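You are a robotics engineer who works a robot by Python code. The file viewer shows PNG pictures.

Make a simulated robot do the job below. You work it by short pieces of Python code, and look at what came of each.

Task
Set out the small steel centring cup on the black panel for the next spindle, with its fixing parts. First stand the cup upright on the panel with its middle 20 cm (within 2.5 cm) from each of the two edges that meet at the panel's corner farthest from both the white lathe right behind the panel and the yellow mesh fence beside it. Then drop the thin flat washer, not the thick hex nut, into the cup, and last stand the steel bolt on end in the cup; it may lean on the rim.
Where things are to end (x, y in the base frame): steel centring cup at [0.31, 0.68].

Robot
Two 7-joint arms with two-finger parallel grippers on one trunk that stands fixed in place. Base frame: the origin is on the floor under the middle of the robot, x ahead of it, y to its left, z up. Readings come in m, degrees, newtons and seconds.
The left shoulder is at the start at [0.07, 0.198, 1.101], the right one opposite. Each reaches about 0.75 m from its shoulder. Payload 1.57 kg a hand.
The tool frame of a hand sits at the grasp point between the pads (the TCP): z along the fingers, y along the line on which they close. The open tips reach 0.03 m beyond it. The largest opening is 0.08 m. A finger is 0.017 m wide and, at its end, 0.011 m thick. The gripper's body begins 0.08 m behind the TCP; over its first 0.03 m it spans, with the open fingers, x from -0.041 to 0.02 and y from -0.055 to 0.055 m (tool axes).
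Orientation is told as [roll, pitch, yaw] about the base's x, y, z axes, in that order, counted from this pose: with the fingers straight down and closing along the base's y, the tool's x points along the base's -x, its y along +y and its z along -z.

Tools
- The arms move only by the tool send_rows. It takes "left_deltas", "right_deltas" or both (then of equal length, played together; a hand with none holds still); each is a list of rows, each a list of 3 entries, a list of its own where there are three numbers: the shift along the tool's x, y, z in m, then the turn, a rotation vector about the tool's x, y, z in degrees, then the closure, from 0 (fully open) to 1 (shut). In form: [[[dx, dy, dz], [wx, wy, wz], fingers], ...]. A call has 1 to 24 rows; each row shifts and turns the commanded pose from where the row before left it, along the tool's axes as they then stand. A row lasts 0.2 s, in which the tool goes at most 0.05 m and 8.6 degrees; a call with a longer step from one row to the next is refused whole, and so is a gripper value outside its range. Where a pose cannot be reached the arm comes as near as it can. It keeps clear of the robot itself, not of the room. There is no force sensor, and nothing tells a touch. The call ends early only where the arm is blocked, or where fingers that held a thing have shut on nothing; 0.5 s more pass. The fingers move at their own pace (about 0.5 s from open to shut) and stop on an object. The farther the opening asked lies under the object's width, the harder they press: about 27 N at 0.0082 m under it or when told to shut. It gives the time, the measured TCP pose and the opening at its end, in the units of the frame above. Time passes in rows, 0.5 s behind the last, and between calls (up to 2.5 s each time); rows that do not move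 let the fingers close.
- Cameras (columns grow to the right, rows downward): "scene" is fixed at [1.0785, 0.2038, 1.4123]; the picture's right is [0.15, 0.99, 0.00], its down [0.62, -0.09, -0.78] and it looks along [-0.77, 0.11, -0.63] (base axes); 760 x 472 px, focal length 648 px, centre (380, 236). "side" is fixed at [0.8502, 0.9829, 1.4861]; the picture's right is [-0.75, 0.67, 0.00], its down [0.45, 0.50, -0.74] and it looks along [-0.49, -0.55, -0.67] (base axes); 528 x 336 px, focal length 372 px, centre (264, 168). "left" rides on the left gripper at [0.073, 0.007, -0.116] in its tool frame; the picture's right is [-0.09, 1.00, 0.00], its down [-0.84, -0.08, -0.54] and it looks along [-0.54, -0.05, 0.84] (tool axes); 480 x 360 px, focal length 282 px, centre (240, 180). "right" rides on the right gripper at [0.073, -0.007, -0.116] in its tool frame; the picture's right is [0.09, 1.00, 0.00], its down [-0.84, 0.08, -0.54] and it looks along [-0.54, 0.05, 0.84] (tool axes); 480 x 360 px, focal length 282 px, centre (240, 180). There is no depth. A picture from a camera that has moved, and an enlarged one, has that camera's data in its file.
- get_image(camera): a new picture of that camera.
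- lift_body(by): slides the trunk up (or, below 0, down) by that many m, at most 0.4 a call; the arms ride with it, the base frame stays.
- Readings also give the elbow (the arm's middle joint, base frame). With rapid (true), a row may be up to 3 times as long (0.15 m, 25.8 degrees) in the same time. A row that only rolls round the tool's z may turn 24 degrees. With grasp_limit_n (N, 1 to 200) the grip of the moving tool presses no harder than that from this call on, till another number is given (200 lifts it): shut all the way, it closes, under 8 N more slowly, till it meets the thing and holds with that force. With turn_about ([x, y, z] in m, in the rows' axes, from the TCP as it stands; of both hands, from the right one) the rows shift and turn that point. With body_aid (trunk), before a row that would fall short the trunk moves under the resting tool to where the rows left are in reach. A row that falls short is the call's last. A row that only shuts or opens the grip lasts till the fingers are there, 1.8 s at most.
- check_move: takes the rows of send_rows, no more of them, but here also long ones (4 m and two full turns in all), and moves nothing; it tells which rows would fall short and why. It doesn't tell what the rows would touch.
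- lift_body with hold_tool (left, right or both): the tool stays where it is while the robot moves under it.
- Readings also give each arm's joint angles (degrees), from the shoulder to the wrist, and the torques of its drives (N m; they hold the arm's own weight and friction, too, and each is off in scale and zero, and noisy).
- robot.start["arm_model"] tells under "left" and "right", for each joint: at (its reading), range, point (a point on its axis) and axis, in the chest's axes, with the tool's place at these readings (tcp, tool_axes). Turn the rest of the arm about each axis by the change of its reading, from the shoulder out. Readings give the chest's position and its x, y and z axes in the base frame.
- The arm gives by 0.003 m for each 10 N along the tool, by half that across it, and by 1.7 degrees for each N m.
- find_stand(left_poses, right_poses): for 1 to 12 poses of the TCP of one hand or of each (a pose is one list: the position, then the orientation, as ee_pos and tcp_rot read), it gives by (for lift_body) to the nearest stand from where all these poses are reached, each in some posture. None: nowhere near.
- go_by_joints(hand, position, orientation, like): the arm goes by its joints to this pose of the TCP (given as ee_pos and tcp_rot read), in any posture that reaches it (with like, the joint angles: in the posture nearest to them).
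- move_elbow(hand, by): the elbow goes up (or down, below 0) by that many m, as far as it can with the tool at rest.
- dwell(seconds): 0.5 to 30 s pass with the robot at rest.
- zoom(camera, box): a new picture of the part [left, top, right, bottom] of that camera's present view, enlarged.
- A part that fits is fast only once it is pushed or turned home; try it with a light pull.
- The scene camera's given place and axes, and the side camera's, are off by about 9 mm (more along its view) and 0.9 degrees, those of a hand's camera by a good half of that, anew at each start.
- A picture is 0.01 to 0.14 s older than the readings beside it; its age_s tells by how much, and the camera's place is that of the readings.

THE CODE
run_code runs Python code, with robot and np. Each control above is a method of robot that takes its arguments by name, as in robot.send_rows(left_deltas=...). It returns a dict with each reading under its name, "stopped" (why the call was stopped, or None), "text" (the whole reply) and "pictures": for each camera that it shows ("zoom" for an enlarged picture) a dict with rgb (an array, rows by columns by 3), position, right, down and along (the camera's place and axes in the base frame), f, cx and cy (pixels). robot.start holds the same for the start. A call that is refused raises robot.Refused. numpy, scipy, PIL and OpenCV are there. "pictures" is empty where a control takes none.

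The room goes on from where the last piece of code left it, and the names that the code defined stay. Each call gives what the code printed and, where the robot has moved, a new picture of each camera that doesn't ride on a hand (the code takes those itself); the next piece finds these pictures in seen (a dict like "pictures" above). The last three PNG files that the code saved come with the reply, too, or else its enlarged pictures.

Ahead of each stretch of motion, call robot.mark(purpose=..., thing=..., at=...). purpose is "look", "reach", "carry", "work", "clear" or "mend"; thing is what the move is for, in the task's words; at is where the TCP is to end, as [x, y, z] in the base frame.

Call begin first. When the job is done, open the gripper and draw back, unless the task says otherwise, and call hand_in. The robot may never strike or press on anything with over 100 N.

Request:
begin()

```text
The code runs in /workdir/runs/start0.
time_s: 0.0
left_ee_pos: [0.3282, 0.4057, 1.027]
left_tcp_rot: [-0.1, 0.0, 0.0]
left_opening: 0.0801
left_joint angles: [34.4, 116.6, -17.6, 121.2, 118.7, -94.4, 20.3]
left_joint torques: [4.1, 6.69, 6.0, -2.47, -0.67, 0.13, -0.01]
left_elbow: [0.0355, 0.4265, 1.2008]
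right_ee_pos: [0.3898, 0.0265, 1.0714]
right_tcp_rot: [0.0, -0.1, -0.1]
right_opening: 0.0802
right_joint angles: [109.4, 14.4, -80.9, 75.9, -74.5, 107.5, -114.5]
right_joint torques: [10.77, 0.68, 5.41, -1.06, 0.84, 0.17, 0.13]
right_elbow: [0.3047, -0.2322, 1.1887]
trunk travel left (down, up): [-0.674, 0.266]
chest position: [0.0026, 0.0009, 1.1006]
chest axes: [[1.0, 0.0004, -0.002], [-0.0004, 1.0, -0.0013], [0.002, 0.0013, 1.0]]
at 0 s; pictures: scene, side
```

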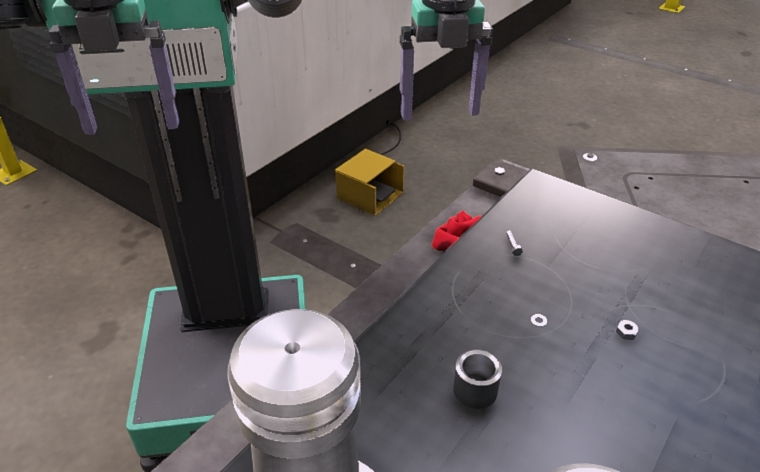

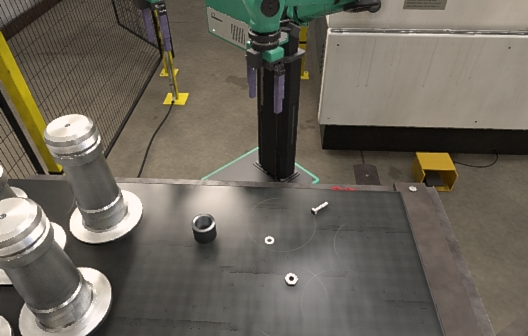

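```python
import numpy as np
from PIL import Image
print(robot.start.keys())
print(robot.start['text'])
print(robot.start['arm_model'])
for c in ['scene','side']:
    p=robot.start['pictures'][c]
    print(c,{k:v for k,v in p.items() if k!='rgb'})
r=robot.get_image(camera='left')
print({k:v for k,v in r['pictures']['left'].items() if k!='rgb'})
L0=r['pictures']['left']
Image.fromarray(L0['rgb']).resize((960,720)).save('l.png')
for c in ['scene','side']:
    im=Image.fromarray(robot.start['pictures'][c]['rgb']); im.resize((im.width*2,im.height*2),Image.LANCZOS).save(c+'.png')
```

```text
dict_keys(['stopped', 'text', 'time_s', 'left_ee_pos', 'left_tcp_rot', 'left_opening', 'left_joint angles', 'left_joint torques', 'left_elbow', 'right_ee_pos', 'right_tcp_rot', 'right_opening', 'right_joint angles', 'right_joint torques', 'right_elbow', 'trunk travel left (down, up)', 'chest position', 'chest axes', 'pictures', 'arm_model'])
time_s: 0.0
left_ee_pos: [0.3282, 0.4057, 1.027]
left_tcp_rot: [-0.1, 0.0, 0.0]
left_opening: 0.0801
left_joint angles: [34.4, 116.6, -17.6, 121.2, 118.7, -94.4, 20.3]
left_joint torques: [4.1, 6.69, 6.0, -2.47, -0.67, 0.13, -0.01]
left_elbow: [0.0355, 0.4265, 1.2008]
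right_ee_pos: [0.3898, 0.0265, 1.0714]
right_tcp_rot: [0.0, -0.1, -0.1]
right_opening: 0.0802
right_joint angles: [109.4, 14.4, -80.9, 75.9, -74.5, 107.5, -114.5]
right_joint torques: [10.77, 0.68, 5.41, -1.06, 0.84, 0.17, 0.13]
right_elbow: [0.3047, -0.2322, 1.1887]
trunk travel left (down, up): [-0.674, 0.266]
chest position: [0.0026, 0.0009, 1.1006]
chest axes: [[1.0, 0.0004, -0.002], [-0.0004, 1.0, -0.0013], [0.002, 0.0013, 1.0]]
{'left': {'at': [34.39, 116.65, -17.63, 121.15, 118.67, -94.43, 20.29], 'range': [[-66.0, 170.0], [-23.0, 147.0], [-147.0, 147.0], [2.0, 144.0], [-164.0, 164.0], [-115.0, 115.0], [-172.0, 172.0]], 'point': [[0.0678, 0.1321, 0.0006], [0.0678, 0.1969, 0.0007], [0.0487, 0.2638, 0.0285], [0.0304, 0.4238, 0.1021], [0.1231, 0.4154, 0.1228], [0.3243, 0.4021, 0.1384], [0.3245, 0.4023, 0.0834]], 'axis': [[0.0, -1.0, -0.0013], [0.8241, -0.0008, 0.5665], [0.2541, -0.8933, -0.3708], [0.2329, 0.4286, -0.873], [-0.9348, 0.3462, -0.0795], [-0.347, -0.9378, -0.0035], [-0.0034, -0.0025, 1.0]], 'slides': [False, False, False, False, False, False, False], 'tcp': [0.325, 0.4027, -0.0716], 'tool_axes': [[-1.0, 0.0004, -0.0034], [0.0004, 1.0, 0.0025], [0.0034, 0.0025, -1.0]]}, 'right': {'at': [109.41, 14.37, -80.85, 75.92, -74.46, 107.5, -114.49], 'range': [[-66.0, 170.0], [-23.0, 147.0], [-147.0, 147.0], [2.0, 144.0], [-164.0, 164.0], [-115.0, 115.0], [-172.0, 172.0]], 'point': [[0.0678, -0.135, 0.0003], [0.0678, -0.1998, 0.0002], [0.1362, -0.2185, 0.0244], [0.3008, -0.2354, 0.0875], [0.3602, -0.1694, 0.1224], [0.3845, 0.0225, 0.1814], [0.3847, 0.0227, 0.1264]], 'axis': [[0.0, -1.0, -0.0013], [0.3342, 0.0013, -0.9425], [0.913, -0.2486, 0.3234], [-0.3671, -0.1553, 0.9171], [0.3945, 0.8669, 0.3047], [-0.9099, 0.4148, -0.002], [0.0036, 0.003, -1.0]], 'slides': [False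, False, False, False, False, False, False], 'tcp': [0.3852, 0.0231, -0.0286], 'tool_axes': [[-1.0, 0.0002, -0.0036], [0.0002, 1.0, 0.003], [0.0036, 0.003, -1.0]]}}
scene {'position': array([1.0785, 0.2038, 1.4123]), 'right': array([0.1461, 0.9893, 0.    ]), 'down': array([ 0.6227, -0.092 , -0.7771]), 'along': array([-0.7687,  0.1135, -0.6294]), 'f': 648.4, 'cx': 380.0, 'cy': 236.0, 'age_s': 0.11}
side {'position': array([0.8502, 0.9829, 1.4861]), 'right': array([-0.7456,  0.6664,  0.    ]), 'down': array([ 0.4481,  0.5013, -0.7402]), 'along': array([-0.4933, -0.5519, -0.6724]), 'f': 372.4, 'cx': 264.0, 'cy': 168.0, 'age_s': 0.086}
{'position': array([0.2564, 0.412 , 1.1431]), 'right': array([ 0.0917,  0.9958, -0.001 ]), 'down': array([ 0.8374, -0.0765,  0.5412]), 'along': array([ 0.5388, -0.0504, -0.8409]), 'f': 282.4, 'cx': 240.0, 'cy': 180.0, 'age_s': 0.048}
at 0 s; pictures: l.png, scene.png, side.png
```

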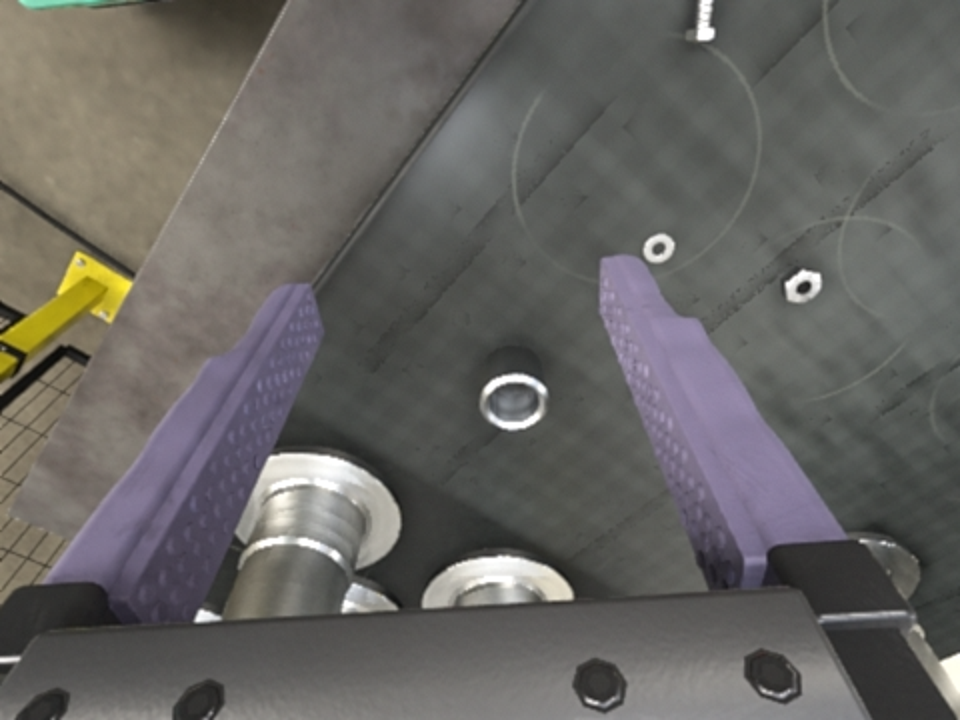

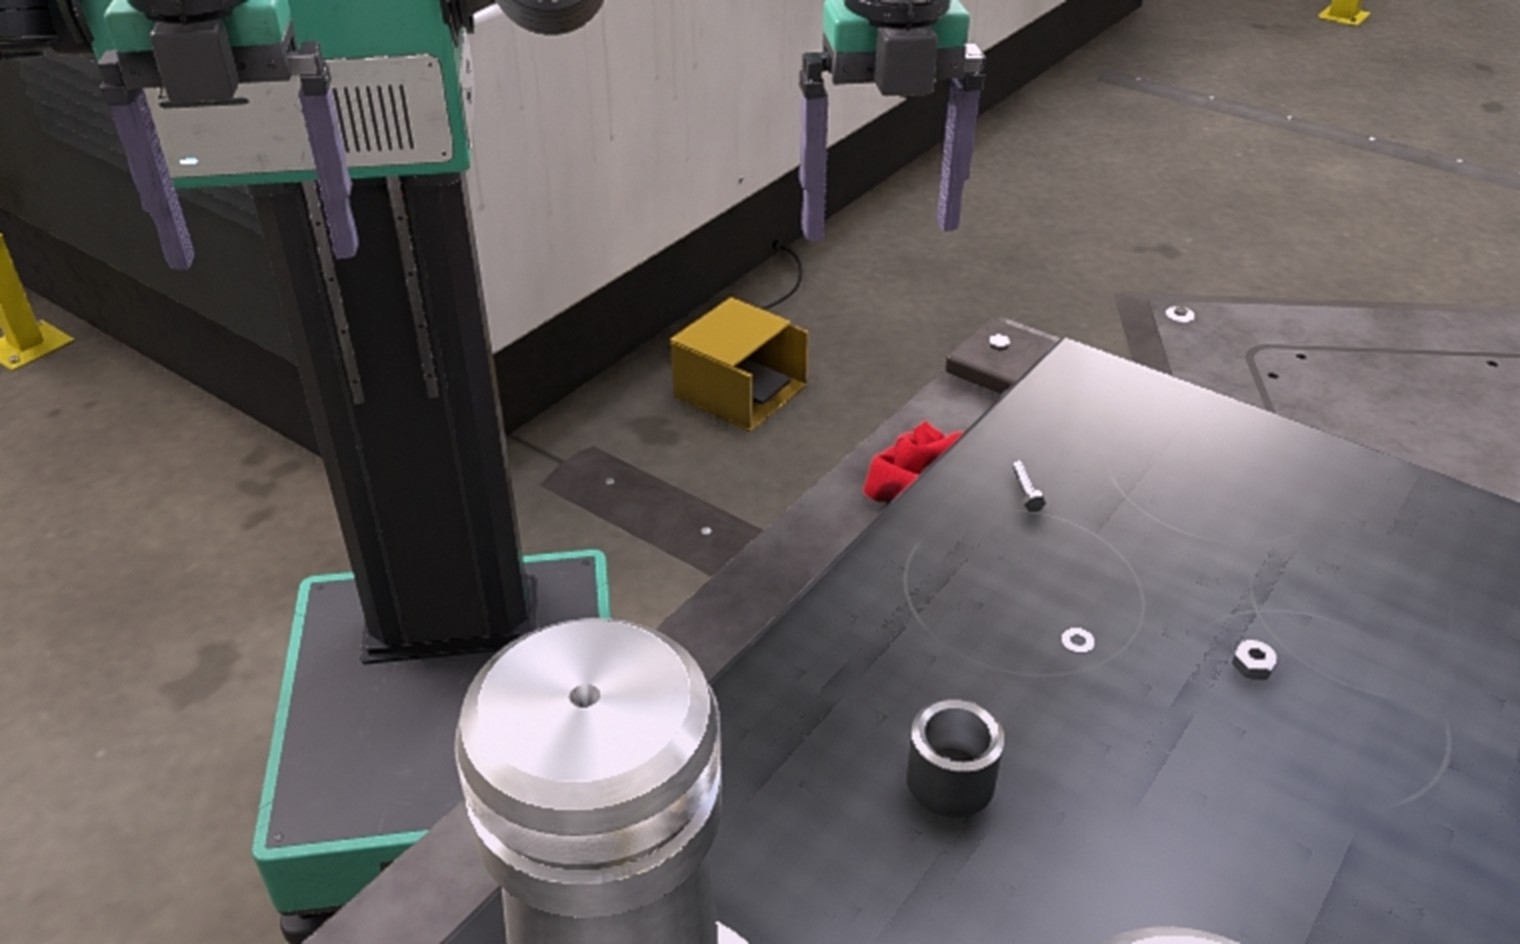

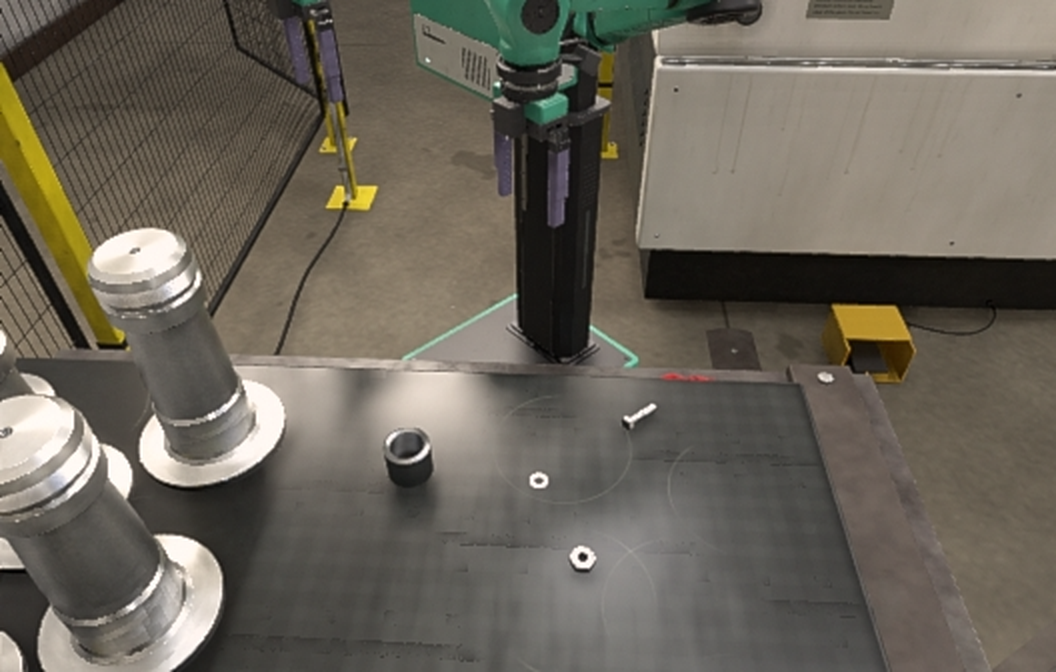

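```python
Z={}
def zoom(cam,c,half,name,aspect=None):
    r=robot.zoom(camera=cam,box=[int(c[0]-half),int(c[1]-half),int(c[0]+half),int(c[1]+half)])
    p=r['pictures']['zoom']; Z[name]=p
    return p
def info(p): return {k:(v.shape if k=='rgb' else v) for k,v in p.items()}
def sheet(names,fn,cols=2):
    ims=[Image.fromarray(Z[n]['rgb']) for n in names]
    w=max(i.width for i in ims);h=max(i.height for i in ims)
    rows=(len(ims)+cols-1)//cols
    S=Image.new('RGB',(w*cols,h*rows))
    for k,i in enumerate(ims): S.paste(i,((k%cols)*w,(k//cols)*h))
    S.save(fn); print(fn,w,h)
for n,c,h in [('sc_cup',(478,378),40),('sc_wash',(539,320),30),('sc_bolt',(514,243),30),('sc_nut',(627,329),30)]:
    print(n,info(zoom('scene',c,h,n)))
for n,c,h in [('si_cup',(204,228),28),('si_wash',(269,240),20),('si_bolt',(319,208),20),('si_nut',(291,279),20)]:
    print(n,info(zoom('side',c,h,n)))
for n,c,h in [('l_cup',(257,194),30),('l_wash',(329,124),30),('l_bolt',(351,30),30),('l_nut',(401,143),30)]:
    print(n,info(zoom('left',c,h,n)))
for pre in ['sc','si','l']:
    sheet([pre+'_'+n for n in ['cup','wash','bolt','nut']],pre+'.png')
```

```text
sc_cup {'position': array([1.0785, 0.2038, 1.4123]), 'right': array([0.1461, 0.9893, 0.    ]), 'down': array([ 0.6227, -0.092 , -0.7771]), 'along': array([-0.7687,  0.1135, -0.6294]), 'f': 3825.6, 'cx': -198.2, 'cy': -601.8, 'age_s': 0.11, 'rgb': (472, 760, 3)}
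sc_wash {'position': array([1.0785, 0.2038, 1.4123]), 'right': array([0.1461, 0.9893, 0.    ]), 'down': array([ 0.6227, -0.092 , -0.7771]), 'along': array([-0.7687,  0.1135, -0.6294]), 'f': 5100.8, 'cx': -870.8, 'cy': -424.8, 'age_s': 0.11, 'rgb': (472, 760, 3)}
sc_bolt {'position': array([1.0785, 0.2038, 1.4123]), 'right': array([0.1461, 0.9893, 0.    ]), 'down': array([ 0.6227, -0.092 , -0.7771]), 'along': array([-0.7687,  0.1135, -0.6294]), 'f': 5100.8, 'cx': -674.1, 'cy': 180.9, 'age_s': 0.11, 'rgb': (472, 760, 3)}
sc_nut {'position': array([1.0785, 0.2038, 1.4123]), 'right': array([0.1461, 0.9893, 0.    ]), 'down': array([ 0.6227, -0.092 , -0.7771]), 'along': array([-0.7687,  0.1135, -0.6294]), 'f': 5100.8, 'cx': -1563.1, 'cy': -495.6, 'age_s': 0.11, 'rgb': (472, 760, 3)}
si_cup {'position': array([0.8502, 0.9829, 1.4861]), 'right': array([-0.7456,  0.6664,  0.    ]), 'down': array([ 0.4481,  0.5013, -0.7402]), 'along': array([-0.4933, -0.5519, -0.6724]), 'f': 2234.2, 'cx': 624.0, 'cy': -192.0, 'age_s': 0.086, 'rgb': (336, 528, 3)}
si_wash {'position': array([0.8502, 0.9829, 1.4861]), 'right': array([-0.7456,  0.6664,  0.    ]), 'down': array([ 0.4481,  0.5013, -0.7402]), 'along': array([-0.4933, -0.5519, -0.6724]), 'f': 3127.9, 'cx': 222.0, 'cy': -436.8, 'age_s': 0.086, 'rgb': (336, 528, 3)}
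si_bolt {'position': array([0.8502, 0.9829, 1.4861]), 'right': array([-0.7456,  0.6664,  0.    ]), 'down': array([ 0.4481,  0.5013, -0.7402]), 'along': array([-0.4933, -0.5519, -0.6724]), 'f': 3127.9, 'cx': -198.0, 'cy': -168.0, 'age_s': 0.086, 'rgb': (336, 528, 3)}
si_nut {'position': array([0.8502, 0.9829, 1.4861]), 'right': array([-0.7456,  0.6664,  0.    ]), 'down': array([ 0.4481,  0.5013, -0.7402]), 'along': array([-0.4933, -0.5519, -0.6724]), 'f': 3127.9, 'cx': 37.2, 'cy': -764.4, 'age_s': 0.086, 'rgb': (336, 528, 3)}
l_cup {'position': array([0.2564, 0.412 , 1.1431]), 'right': array([ 0.0917,  0.9958, -0.001 ]), 'down': array([ 0.8374, -0.0765,  0.5412]), 'along': array([ 0.5388, -0.0504, -0.8409]), 'f': 1694.5, 'cx': 138.0, 'cy': 96.0, 'age_s': 0.048, 'rgb': (360, 480, 3)}
l_wash {'position': array([0.2564, 0.412 , 1.1431]), 'right': array([ 0.0917,  0.9958, -0.001 ]), 'down': array([ 0.8374, -0.0765,  0.5412]), 'along': array([ 0.5388, -0.0504, -0.8409]), 'f': 1694.5, 'cx': -294.0, 'cy': 516.0, 'age_s': 0.048, 'rgb': (360, 480, 3)}
l_bolt {'position': array([0.2564, 0.412 , 1.1431]), 'right': array([ 0.0917,  0.9958, -0.001 ]), 'down': array([ 0.8374, -0.0765,  0.5412]), 'along': array([ 0.5388, -0.0504, -0.8409]), 'f': 1694.5, 'cx': -426.0, 'cy': 1080.0, 'age_s': 0.048, 'rgb': (360, 480, 3)}
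l_nut {'position': array([0.2564, 0.412 , 1.1431]), 'right': array([ 0.0917,  0.9958, -0.001 ]), 'down': array([ 0.8374, -0.0765,  0.5412]), 'along': array([ 0.5388, -0.0504, -0.8409]), 'f': 1694.5, 'cx': -726.0, 'cy': 402.0, 'age_s': 0.048, 'rgb': (360, 480, 3)}
sc.png 760 472
si.png 528 336
l.png 480 360
at 0 s; pictures: sc.png, si.png, l.png
```

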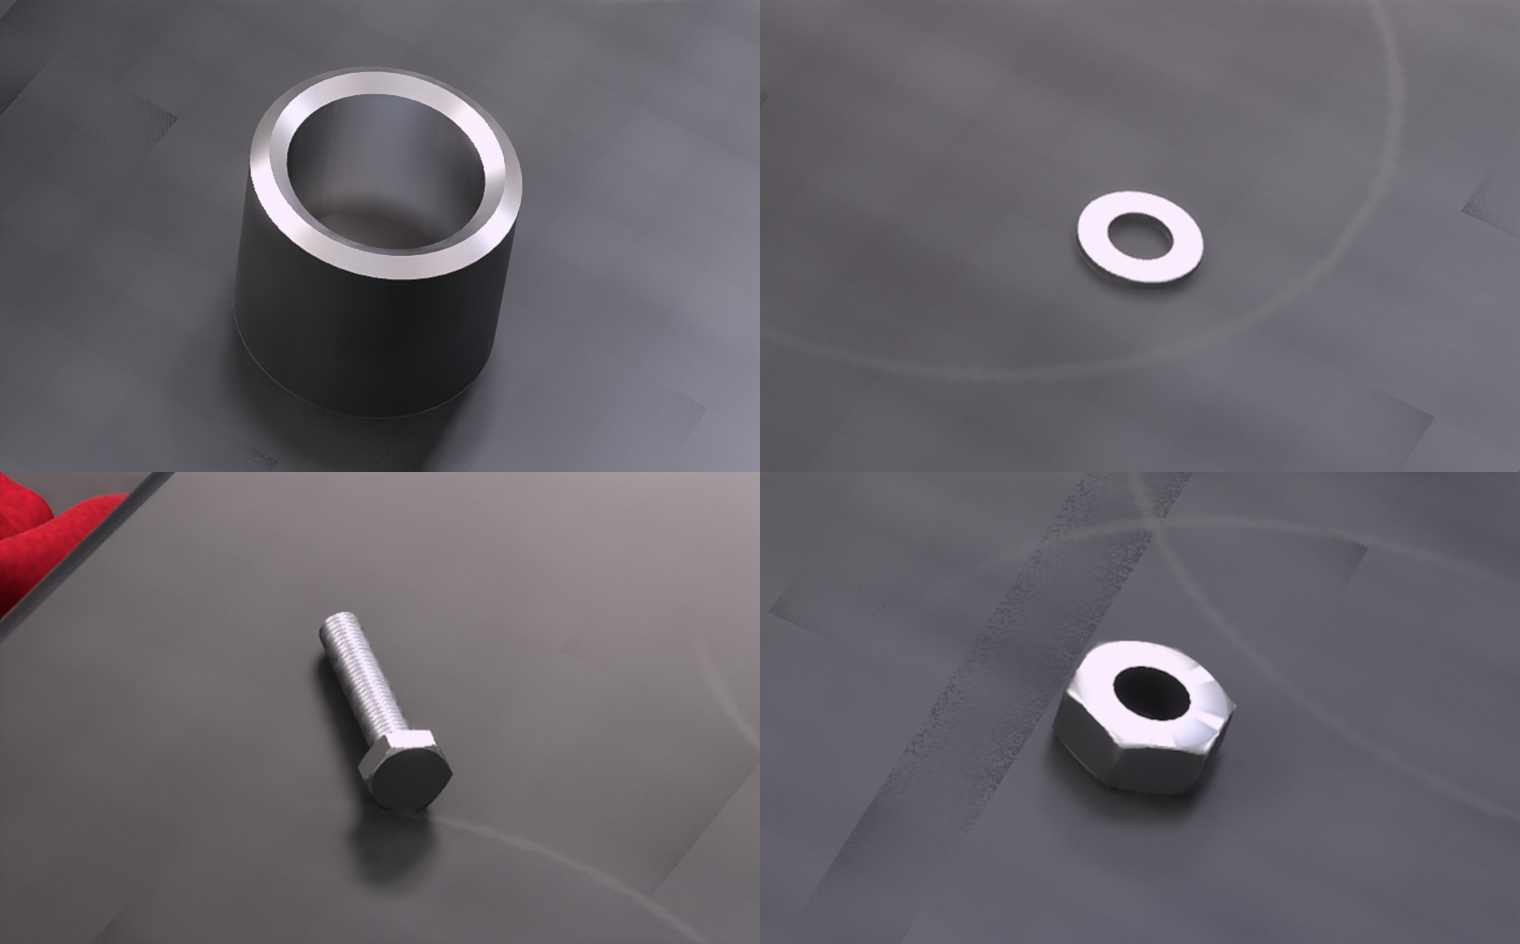

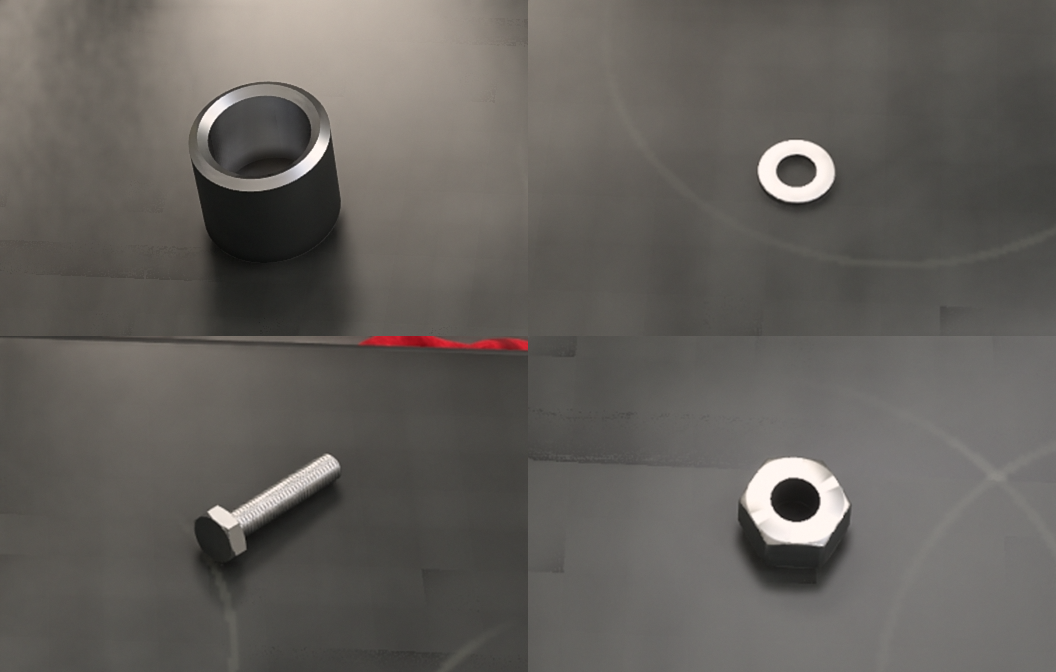

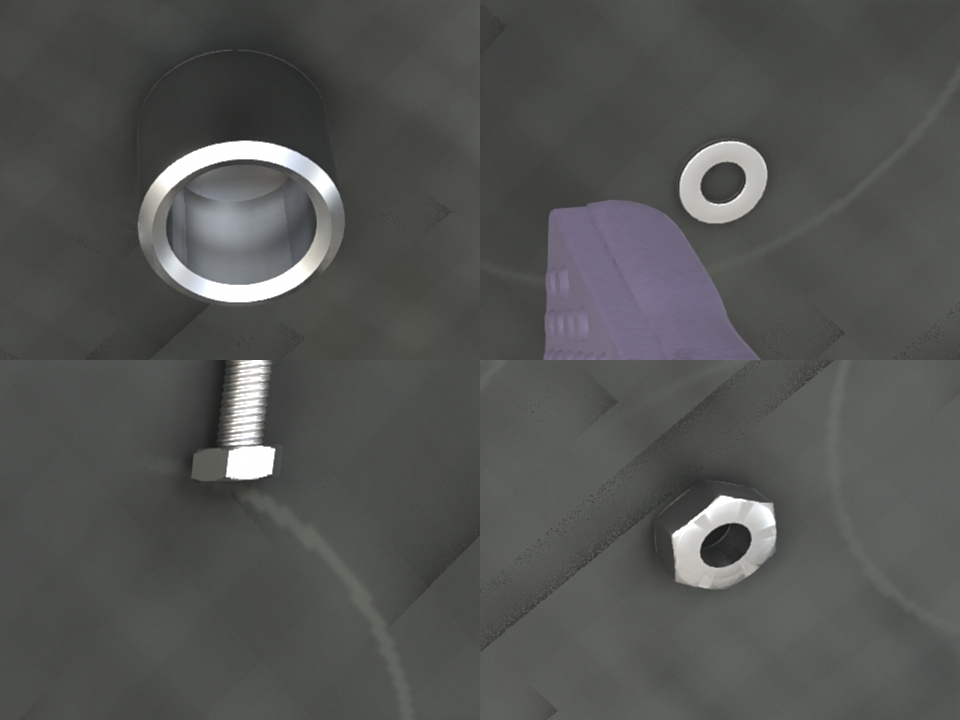

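```python
def ray(p,u,v):
    d=p['along']+p['right']*(u-p['cx'])/p['f']+p['down']*(v-p['cy'])/p['f']
    return np.array(p['position']),d/np.linalg.norm(d)
def tri(obs):
    A=np.zeros((3,3));b=np.zeros(3)
    rs=[ray(*o) for o in obs]
    for o,d in rs:
        M=np.eye(3)-np.outer(d,d);A+=M;b+=M@o
    x=np.linalg.solve(A,b)
    return x,[round(float(np.linalg.norm(np.cross(x-o,d))),4) for o,d in rs]
def onz(p,u,v,z):
    o,d=ray(p,u,v); return o+d*(z-o[2])/d[2]
def proj(p,X):
    d=np.array(X)-p['position']; w=d@p['along']
    return np.stack([p['cx']+p['f']*(d@p['right'])/w,p['cy']+p['f']*(d@p['down'])/w],-1)
np.set_printoptions(precision=4,suppress=True)
O={'cup':[(Z['sc_cup'],386,168),(Z['si_cup'],260,133),(Z['l_cup'],242,224)],
'wash':[(Z['sc_wash'],380.5,236),(Z['si_wash'],268.5,170.5),(Z['l_wash'],243.5,182)],
'nut':[(Z['sc_nut'],392,221),(Z['si_nut'],267,163),(Z['l_nut'],245.5,185)],
'head':[(Z['sc_bolt'],406,298),(Z['si_bolt'],221,198),(Z['l_bolt'],237,104)]}
for k,o in O.items():
    print(k,tri(o),tri(o[:2]),tri([o[0],o[2]]),tri(o[1:]))
R0=robot.get_image(camera='right')['pictures']['right']
Image.fromarray(R0['rgb']).resize((960,720)).save('r.png')
for n,c,h in [('sc_lf',(444,85),45),('sc_rf',(120,95),50),('sc_corner',(520,175),35),('sc_edge',(720,235),35)]:
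    zoom('scene',c,h,n)
sheet(['sc_lf','sc_rf','sc_corner','sc_edge'],'sc.png')
for n,c,h in [('si_lf',(266,88),30),('si_rf',(158,30),30),('si_corner',(402,193),28),('si_edge',(432,305),28)]:
    zoom('side',c,h,n)
sheet(['si_lf','si_rf','si_corner','si_edge'],'si.png')
```

```text
cup (array([0.5555, 0.4159, 0.7437]), [0.0055, 0.0064, 0.0037]) (array([0.5511, 0.4157, 0.7376]), [0.0049, 0.0049]) (array([0.5548, 0.4129, 0.7496]), [0.0016, 0.0016]) (array([0.5587, 0.4175, 0.741 ]), [0.0039, 0.0039])
wash (array([0.4431, 0.5453, 0.6946]), [0.006, 0.0057, 0.0037]) (array([0.4373, 0.5454, 0.6881]), [0.0045, 0.0045]) (array([0.4435, 0.5408, 0.7018]), [0.0018, 0.0018]) (array([0.446 , 0.5478, 0.6919]), [0.0031, 0.0031])
nut (array([0.4849, 0.6668, 0.7052]), [0.0061, 0.0055, 0.0039]) (array([0.4789, 0.6677, 0.6979]), [0.0042, 0.0042]) (array([0.485 , 0.6609, 0.712 ]), [0.0018, 0.0018]) (array([0.488 , 0.67  , 0.7036]), [0.0029, 0.0029])
head (array([0.2885, 0.5594, 0.7003]), [0.0055, 0.0046, 0.0033]) (array([0.282 , 0.5593, 0.6948]), [0.0038, 0.0038]) (array([0.291 , 0.5548, 0.7081]), [0.0017, 0.0017]) (array([0.2904, 0.5618, 0.6975]), [0.0024, 0.0024])
sc.png 760 472
si.png 528 336
at 0 s; pictures: r.png, sc.png, si.png
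```

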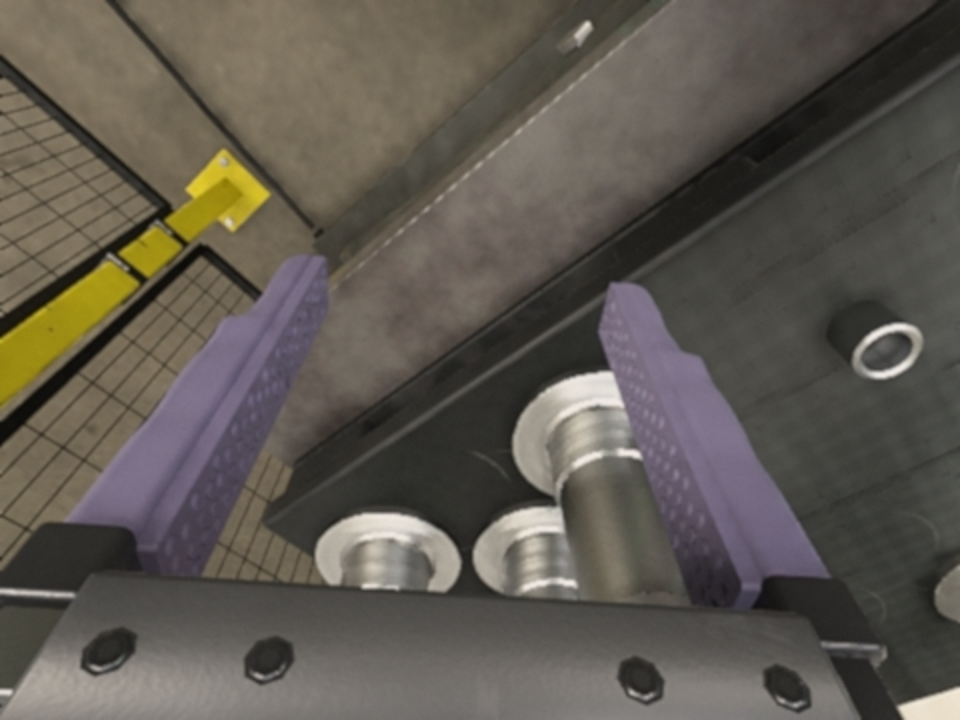

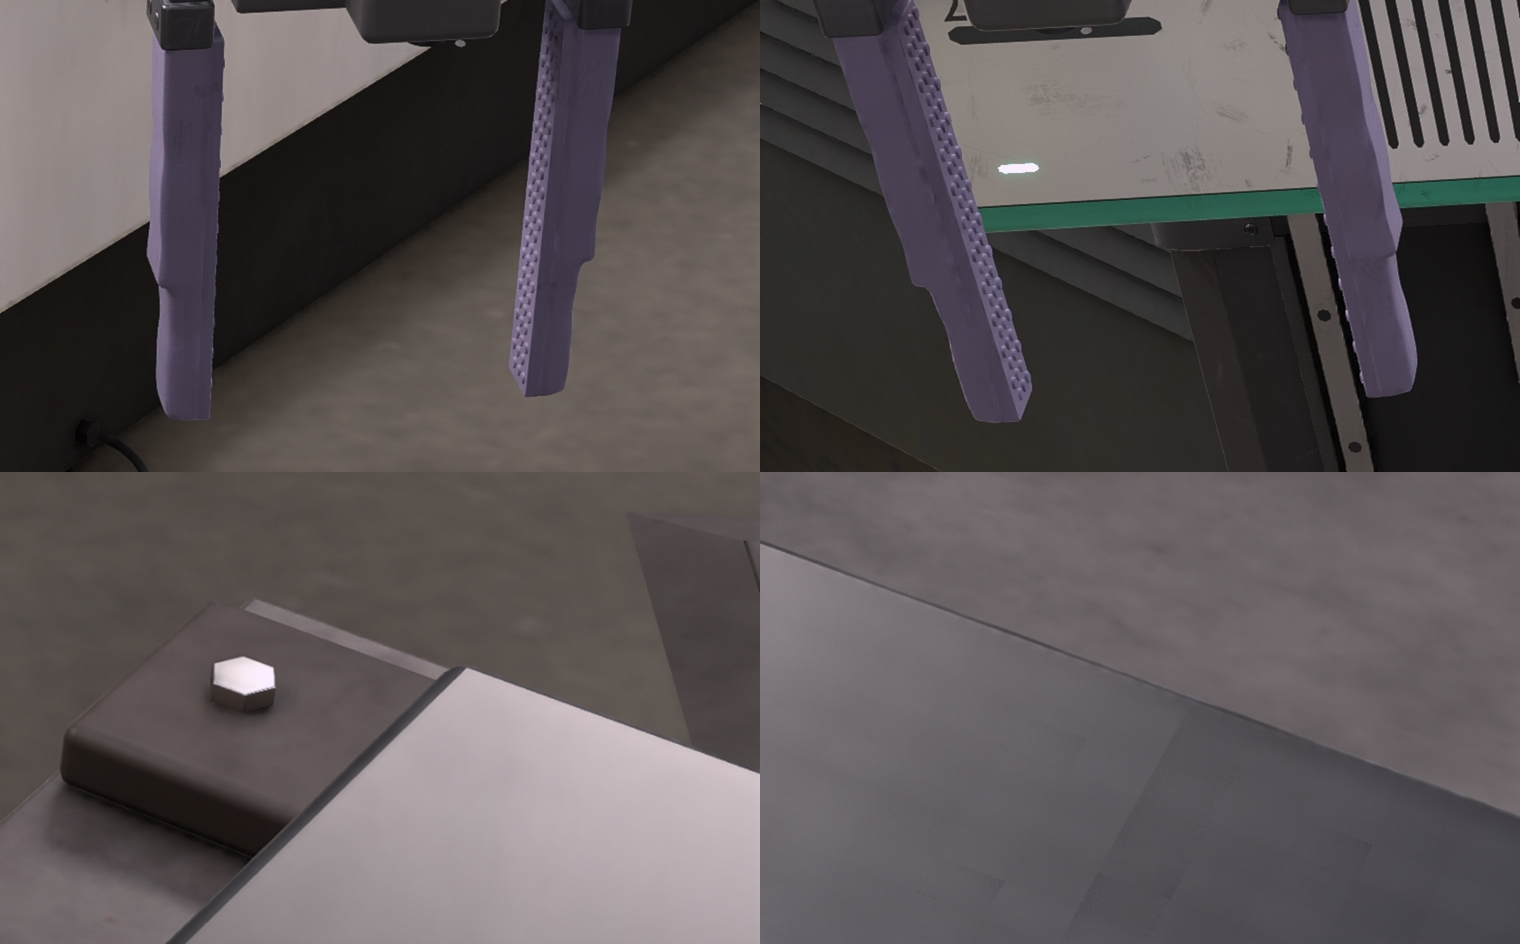

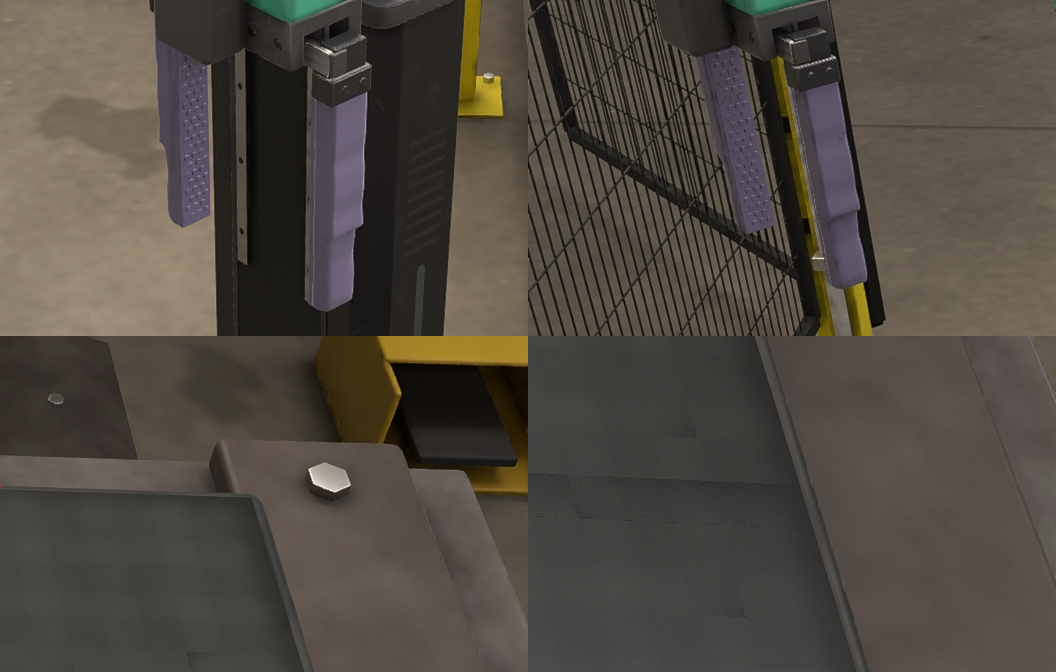

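```python
for n,c,h in [('l_f1',(150,155),30),('l_f2',(310,145),30),('l_post',(45,145),30),('l_sp',(160,260),45)]:
    zoom('left',c,h,n)
sheet(['l_f1','l_f2','l_post','l_sp'],'l.png')
for n,c,h in [('r_f1',(155,145),30),('r_f2',(310,155),30),('r_post',(113,95),30),('r_cup',(438,172),30)]:
    zoom('right',c,h,n)
sheet(['r_f1','r_f2','r_post','r_cup'],'r.png')
zoom('scene',(345,220),75,'sc_floor'); zoom('side',(400,172),40,'si_floor'); zoom('scene',(295,360),55,'sc_sp'); zoom('side',(72,135),28,'si_sp')
sheet(['sc_floor','si_floor','sc_sp','si_sp'],'sc.png')
```

```text
l.png 480 360
r.png 480 360
sc.png 760 472
at 0 s; pictures: l.png, r.png, sc.png
```

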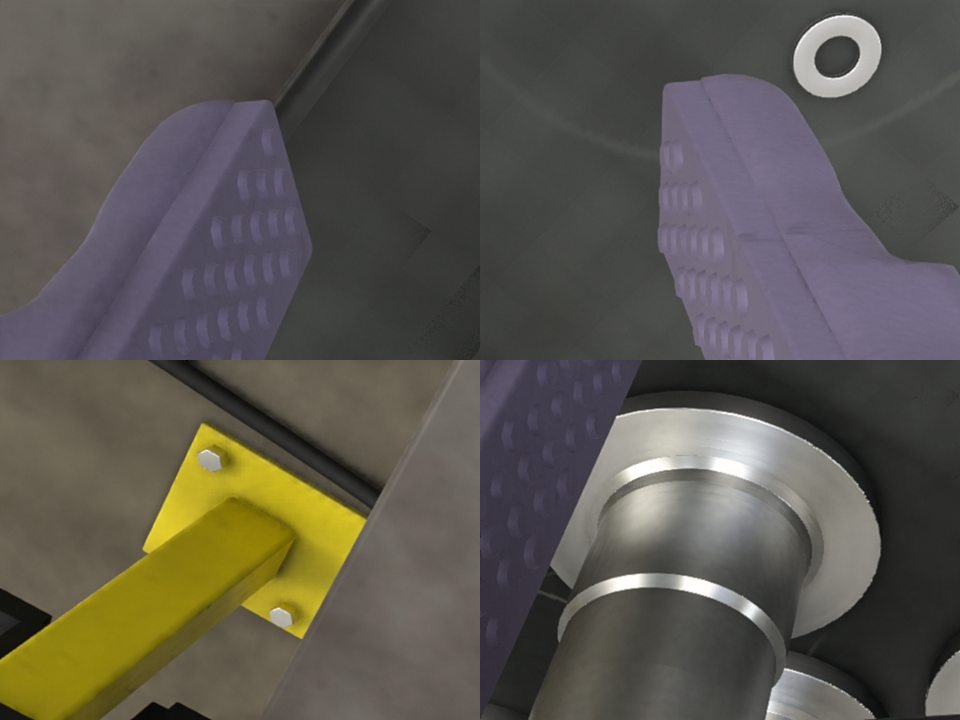

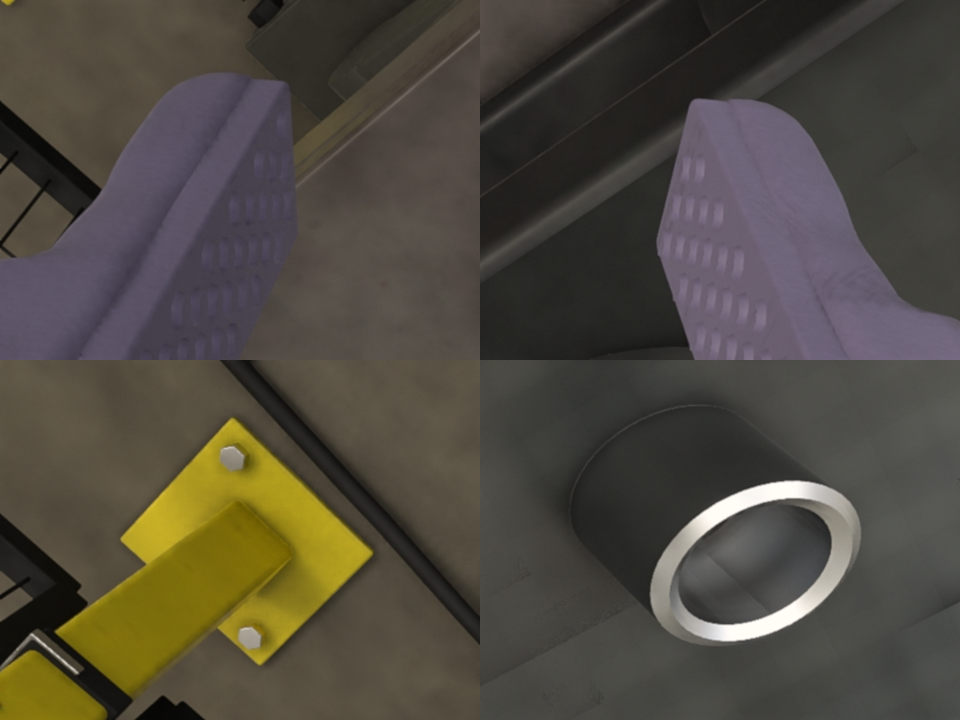

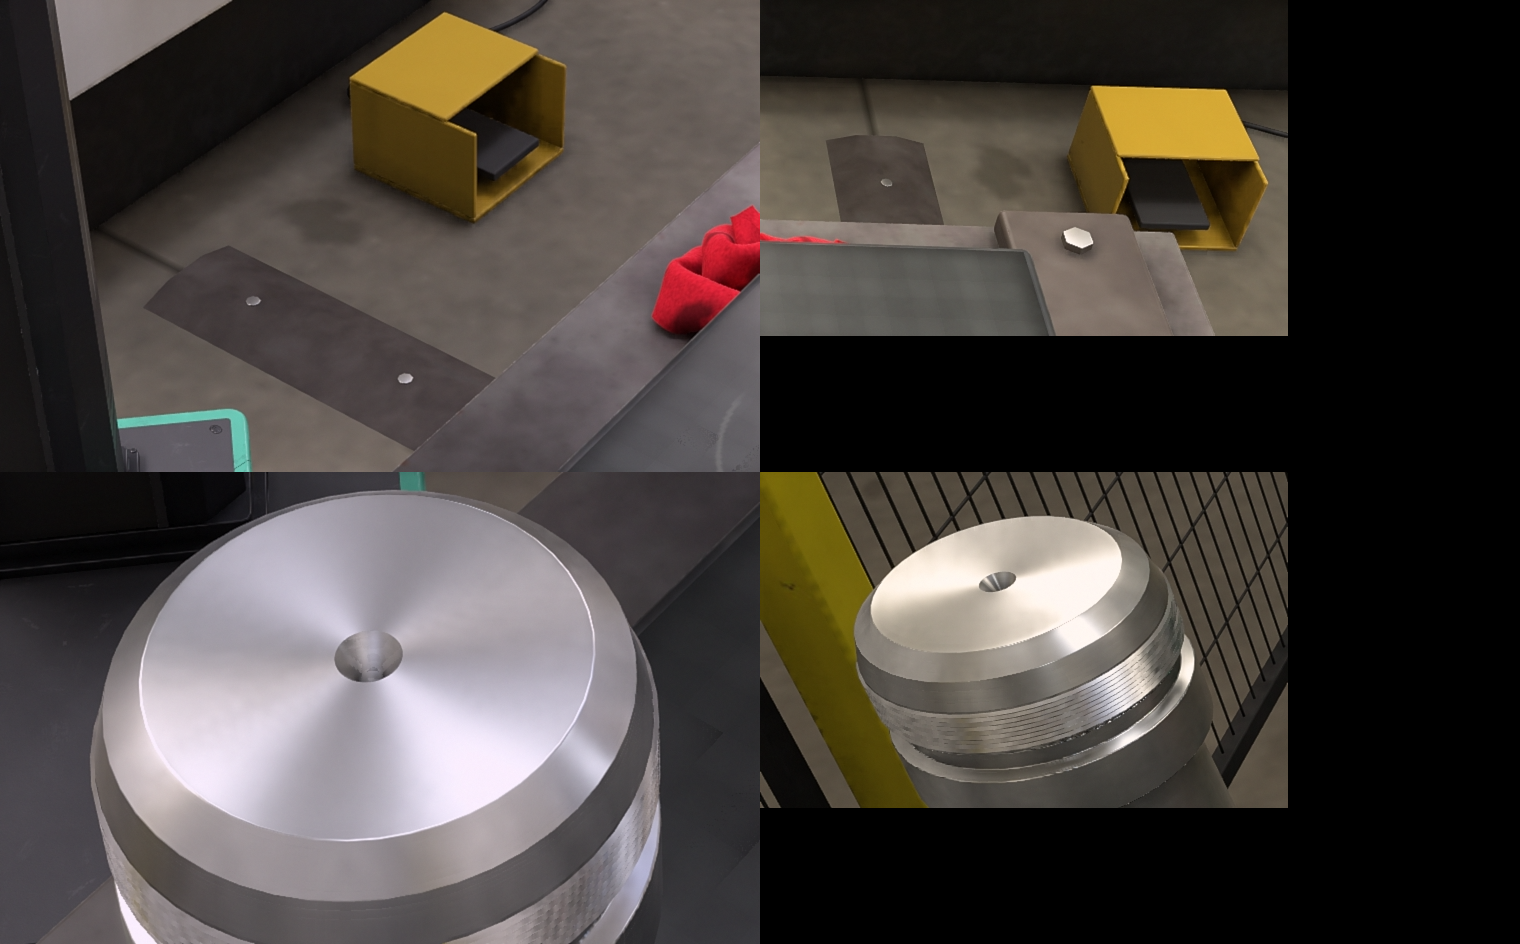

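```python
from scipy.spatial.transform import Rotation as Rot, Slerp
from scipy.optimize import least_squares
D0=np.diag([-1.,1,-1])
def Rtool(rpy): return Rot.from_euler('xyz',rpy,degrees=True).as_matrix()@D0
def rpy_of(R): return Rot.from_matrix(R@D0).as_euler('xyz',degrees=True)
def pose(r,h='left'): return np.array(r[h+'_ee_pos']),Rtool(r[h+'_tcp_rot'])
CAM={'sc':0,'si':1,'l':2,'r':3}
def camof(name): return name.split('_')[0]
def corr(name,E=None):
    E=EE if E is None else E
    p=Z[name]; e=E[CAM[camof(name)]]
    M=np.stack([p['right'],p['down'],p['along']],1)
    M2=M@Rot.from_rotvec(e[:3]).as_matrix()
    q=dict(p); q['position']=p['position']+M@e[3:]; q['right'],q['down'],q['along']=M2.T
    return q
F0={'sc':648.4,'si':372.4,'l':282.4,'r':282.4}
PT={'cup':[('sc_cup',386.5,168),('si_cup',260,133),('l_cup',242,222),('r_cup',276,203)],
'wash':[('sc_wash',380.5,236),('si_wash',268.5,170.5),('l_wash',243.5,182)],
'nut':[('sc_nut',392,221),('si_nut',267,163),('l_nut',245.5,185)],
'cbolt':[('sc_corner',243.5,204),('si_corner',328.5,141.5)],
'corner':[('sc_corner',466,196),('si_corner',253,161)],
'fbolt':[('sc_floor',253,300),('si_floor',126.5,182)],
'ped1':[('sc_floor',445,13),('si_floor',465,90)],
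'ped2':[('sc_floor',350,78),('si_floor',333,87)],
'ped3':[('sc_floor',538,50),('si_floor',499,160)],
'spin':[('sc_sp',368.5,184.5),('si_sp',237.5,109.5)],
'pb1':[('l_post',210,100),('r_post',232,98.5)],
'pb2':[('l_post',281,257),('r_post',249.5,277)],
}
s0=robot.start
# finger corner obs: (img, u, v, tcp pos, R, opening, sx, sy)
FO=[]
pl,Rl=pose(s0,'left'); pr,Rr=pose(s0,'right')
for n,u,v,sx,sy in [('sc_lf',209,418,-1,-1),('sc_lf',526,396,-1,1),('sc_lf',510,366,1,1),('si_lf',184,226,-1,-1),('si_lf',210,215,1,-1),('si_lf',307,301,-1,1),
                    ('l_f1',272,101,1,-1),('l_f1',312,250,-1,-1),('l_f2',185,84,1,1),('l_f2',178,243,-1,1)]:
    FO.append((n,u,v,pl,Rl,0.0801,sx,sy))
for n,u,v,sx,sy in [('sc_rf',261,420,-1,-1),('sc_rf',272,388,1,-1),('sc_rf',606,396,-1,1),('si_rf',222,234,-1,-1),('si_rf',246,226,1,-1),('si_rf',300,281,-1,1),
                    ('r_f1',288,82,1,-1),('r_f1',297,235,-1,-1),('r_f2',212,100,1,1),('r_f2',177,246,-1,1)]:
    FO.append((n,u,v,pr,Rr,0.0801,sx,sy))
EE=np.zeros((4,6))
def ba(verbose=True,extra=None):
    global EE,X,FG
    names=list(PT)
    x0=np.concatenate([EE.ravel(),[0.007,0.0005,0.03]]+[tri([(corr(n),u,v) for n,u,v in PT[k]])[0] for k in names])
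    def res(x,lab=False):
        E=x[:24].reshape(4,6); fg=x[24:27]; P=x[27:].reshape(-1,3); r=[];L=[]
        C={}
        def c(n):
            if n not in C: C[n]=corr(n,E)
            return C[n]
        for k,Pk in zip(names,P):
            for n,u,v in PT[k]:
                q=c(n); dist=np.linalg.norm(Pk-q['position'])
                s=np.hypot(1.5,q['f']*0.0003/dist)
                if camof(n) in 'lr': s=np.hypot(s,q['f']*0.001)
                r+=list((proj(q,Pk)-[u,v])/s);L.append((k,n))
        for n,u,v,p,R,op,sx,sy in FO:
            Pk=p+R@np.array([sx*fg[0],sy*(op/2+fg[1]),fg[2]]); q=c(n); dist=np.linalg.norm(Pk-q['position'])
            s=np.hypot(2,q['f']*0.0005/dist)
            r+=list((proj(q,Pk)-[u,v])/s);L.append(('f%d%d'%(sx,sy),n))
        if lab: return L,np.array(r).reshape(-1,2)
        for i,sc in enumerate([1,1,.55,.55]):
            r+=list(E[i,:3]/(np.radians(0.55)*sc))+list(E[i,3:]/(np.array([0.005,0.005,0.008])*sc))
        r+=list((fg-[0.007,0.0005,0.03])/[0.002,0.001,0.001])
        r.append((P[names.index('fbolt')][2]-0.015)/0.01)
        if extra: r+=extra(dict(zip(names,P)))
        return np.array(r)
    s=least_squares(res,x0,x_scale=0.005)
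    EE=s.x[:24].reshape(4,6); FG=s.x[24:27]; X=dict(zip(names,s.x[27:].reshape(-1,3)))
    sd=np.sqrt(np.diag(np.linalg.inv(s.jac.T@s.jac)))
    print('cost',s.cost,len(s.fun)-len(s.x)); print(np.degrees(EE[:,:3]),EE[:,3:],FG,sd[24:27])
    for k,d in zip(names,sd[27:].reshape(-1,3)): print(k,X[k],d)
    if verbose:
        for l,r in zip(*res(s.x,True)):
            if abs(r).max()>1.5: print(l,r)
ba()
```

```text
cost 12.29323211192717 61
[[ 0.0957  0.1577 -0.1232]
 [ 0.3978 -0.1102  0.2852]
 [ 0.0849  0.2147  0.1236]
 [-0.2309 -0.0418 -0.2957]] [[ 0.0072  0.0009 -0.0046]
 [ 0.0032  0.0015 -0.0016]
 [ 0.0062 -0.0004  0.0007]
 [ 0.0036  0.0011 -0.0033]] [0.008  0.0005 0.0302] [0.0002 0.0002 0.0009]
cup [0.5555 0.4222 0.7484] [0.0009 0.0006 0.0013]
wash [0.4441 0.5508 0.7011] [0.001  0.0007 0.0014]
nut [0.4859 0.6717 0.7112] [0.0011 0.0009 0.0015]
cbolt [-0.0981  0.6626  0.6093] [0.0033 0.0017 0.0028]
corner [0.0398 0.6789 0.6999] [0.0024 0.0014 0.0021]
fbolt [-0.6352  0.2119  0.0217] [0.0094 0.0041 0.0074]
ped1 [-0.9996  0.4695  0.1396] [0.0138 0.0042 0.0092]
ped2 [-0.8811  0.3446  0.135 ] [0.0124 0.0043 0.0087]
ped3 [-0.9061  0.5667  0.1365] [0.0128 0.0039 0.0089]
spin [0.7226 0.193  1.0103] [0.0009 0.0012 0.0015]
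pb1 [ 0.6518 -0.4657  0.0212] [0.0055 0.0082 0.014 ]
pb2 [ 0.7765 -0.4718  0.0215] [0.0068 0.0085 0.0143]
at 0 s; pictures: none, as the robot has not moved
```

```python
import cv2
ZP=0.6995
Z['sc_0']=s0['pictures']['scene'];Z['si_0']=s0['pictures']['side'];Z['l_0']=L0;Z['r_0']=R0
def g(n,u,v,z=ZP): return onz(corr(n),u,v,z)
e1=np.array([g('sc_corner',455,196),g('sc_corner',167,471),g('sc_bolt',158,0),g('sc_bolt',0,150),g('si_corner',0,150),g('si_bolt',528,13),g('l_0',263,0),g('l_0',156,142)])
e2=np.array([g('sc_corner',759,299),g('sc_edge',0,69),g('sc_edge',759,344),g('si_corner',311,335),g('si_edge',236,0),g('si_edge',340,335)])
print(e1,e2)
def line(P):
    c=P[:,:2].mean(0);d=np.linalg.svd(P[:,:2]-c)[2][0]; n=np.array([-d[1],d[0]]); 
    if n@(np.array([.31,.68])-c)<0:n=-n
    return c,n
L1,L2=line(e1),line(e2)
print(L1,L2,[ (np.array([.31,.68])-c)@n for c,n in (L1,L2)], np.linalg.solve(np.array([L1[1],L2[1]]),[L1[0]@L1[1]+.2,L2[0]@L2[1]+.2]))
def circ(c,r,ax=(0,0,1),n=60):
    ax=np.array(ax,float);ax/=np.linalg.norm(ax);a=np.cross(ax,[0.3,1,0.1]);a/=np.linalg.norm(a);b=np.cross(ax,a);t=np.linspace(0,2*np.pi,n)
    return np.array(c)+r*(np.outer(np.cos(t),a)+np.outer(np.sin(t),b))
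def draw(n,curves,sc=1):
    q=corr(n);im=np.ascontiguousarray(q['rgb'].copy())
    for k,c in enumerate(curves):
        pts=proj(q,c)-0.5
        cv2.polylines(im,[np.round(pts*16).astype(np.int32)],False,[(255,0,0),(0,255,0),(0,200,255),(255,255,0)][k%4],1,cv2.LINE_AA,4)
    Z['_'+n]={'rgb':im}; return '_'+n
c=X['cup'];w=X['wash']
cv=[circ(c-[0,0,.002],0.030),circ(c-[0,0,.002],0.022),circ([c[0],c[1],ZP],0.030),circ([c[0],c[1],ZP+0.008],0.022)]
sheet([draw(n,cv) for n in ['sc_cup','si_cup','l_cup','r_cup']],'a.png')
cv=[circ(w,0.012),circ(w,0.0065),circ(w-[0,0,0.0025],0.012)]
sheet([draw(n,cv) for n in ['sc_wash','si_wash','l_wash']],'b.png')
hf=tri([(corr('sc_bolt'),409,306),(corr('si_bolt'),214,202)]);tp=tri([(corr('sc_bolt'),339,157),(corr('si_bolt'),331,130)])
print(hf,tp,np.linalg.norm(hf[0]-tp[0]))
a=(tp[0]-hf[0]);a/=np.linalg.norm(a)
cv=[circ(hf[0],0.0085,a),circ(hf[0]+a*0.0064,0.0098,a),circ(tp[0],0.005,a)]
sheet([draw(n,cv) for n in ['sc_bolt','si_bolt','l_bolt']],'c.png')
```

```text
[[0.0389 0.6759 0.6995]
 [0.1604 0.5526 0.6995]
 [0.1691 0.5451 0.6995]
 [0.2186 0.4945 0.6995]
 [0.1247 0.5905 0.6995]
 [0.1398 0.5743 0.6995]
 [0.2612 0.4498 0.6995]
 [0.4495 0.2575 0.6995]] [[0.1038 0.7453 0.6995]
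 [0.2034 0.8436 0.6995]
 [0.3412 0.9804 0.6995]
 [0.1155 0.7583 0.6995]
 [0.2375 0.8811 0.6995]
 [0.3317 0.9757 0.6995]]
(array([0.1953, 0.5175]), array([0.7144, 0.6997])) (array([0.2222, 0.8641]), array([ 0.7066, -0.7076])) [np.float64(0.1956575006803223), np.float64(0.1923046957017045)] [0.3185 0.6776]
a.png 760 472
b.png 760 472
(array([0.2937, 0.5646, 0.7081]), [0.0, 0.0]) (array([0.2376, 0.567 , 0.7042]), [0.0001, 0.0001]) 0.05632098776848814
c.png 760 472
at 0 s; pictures: a.png, b.png, c.png
```

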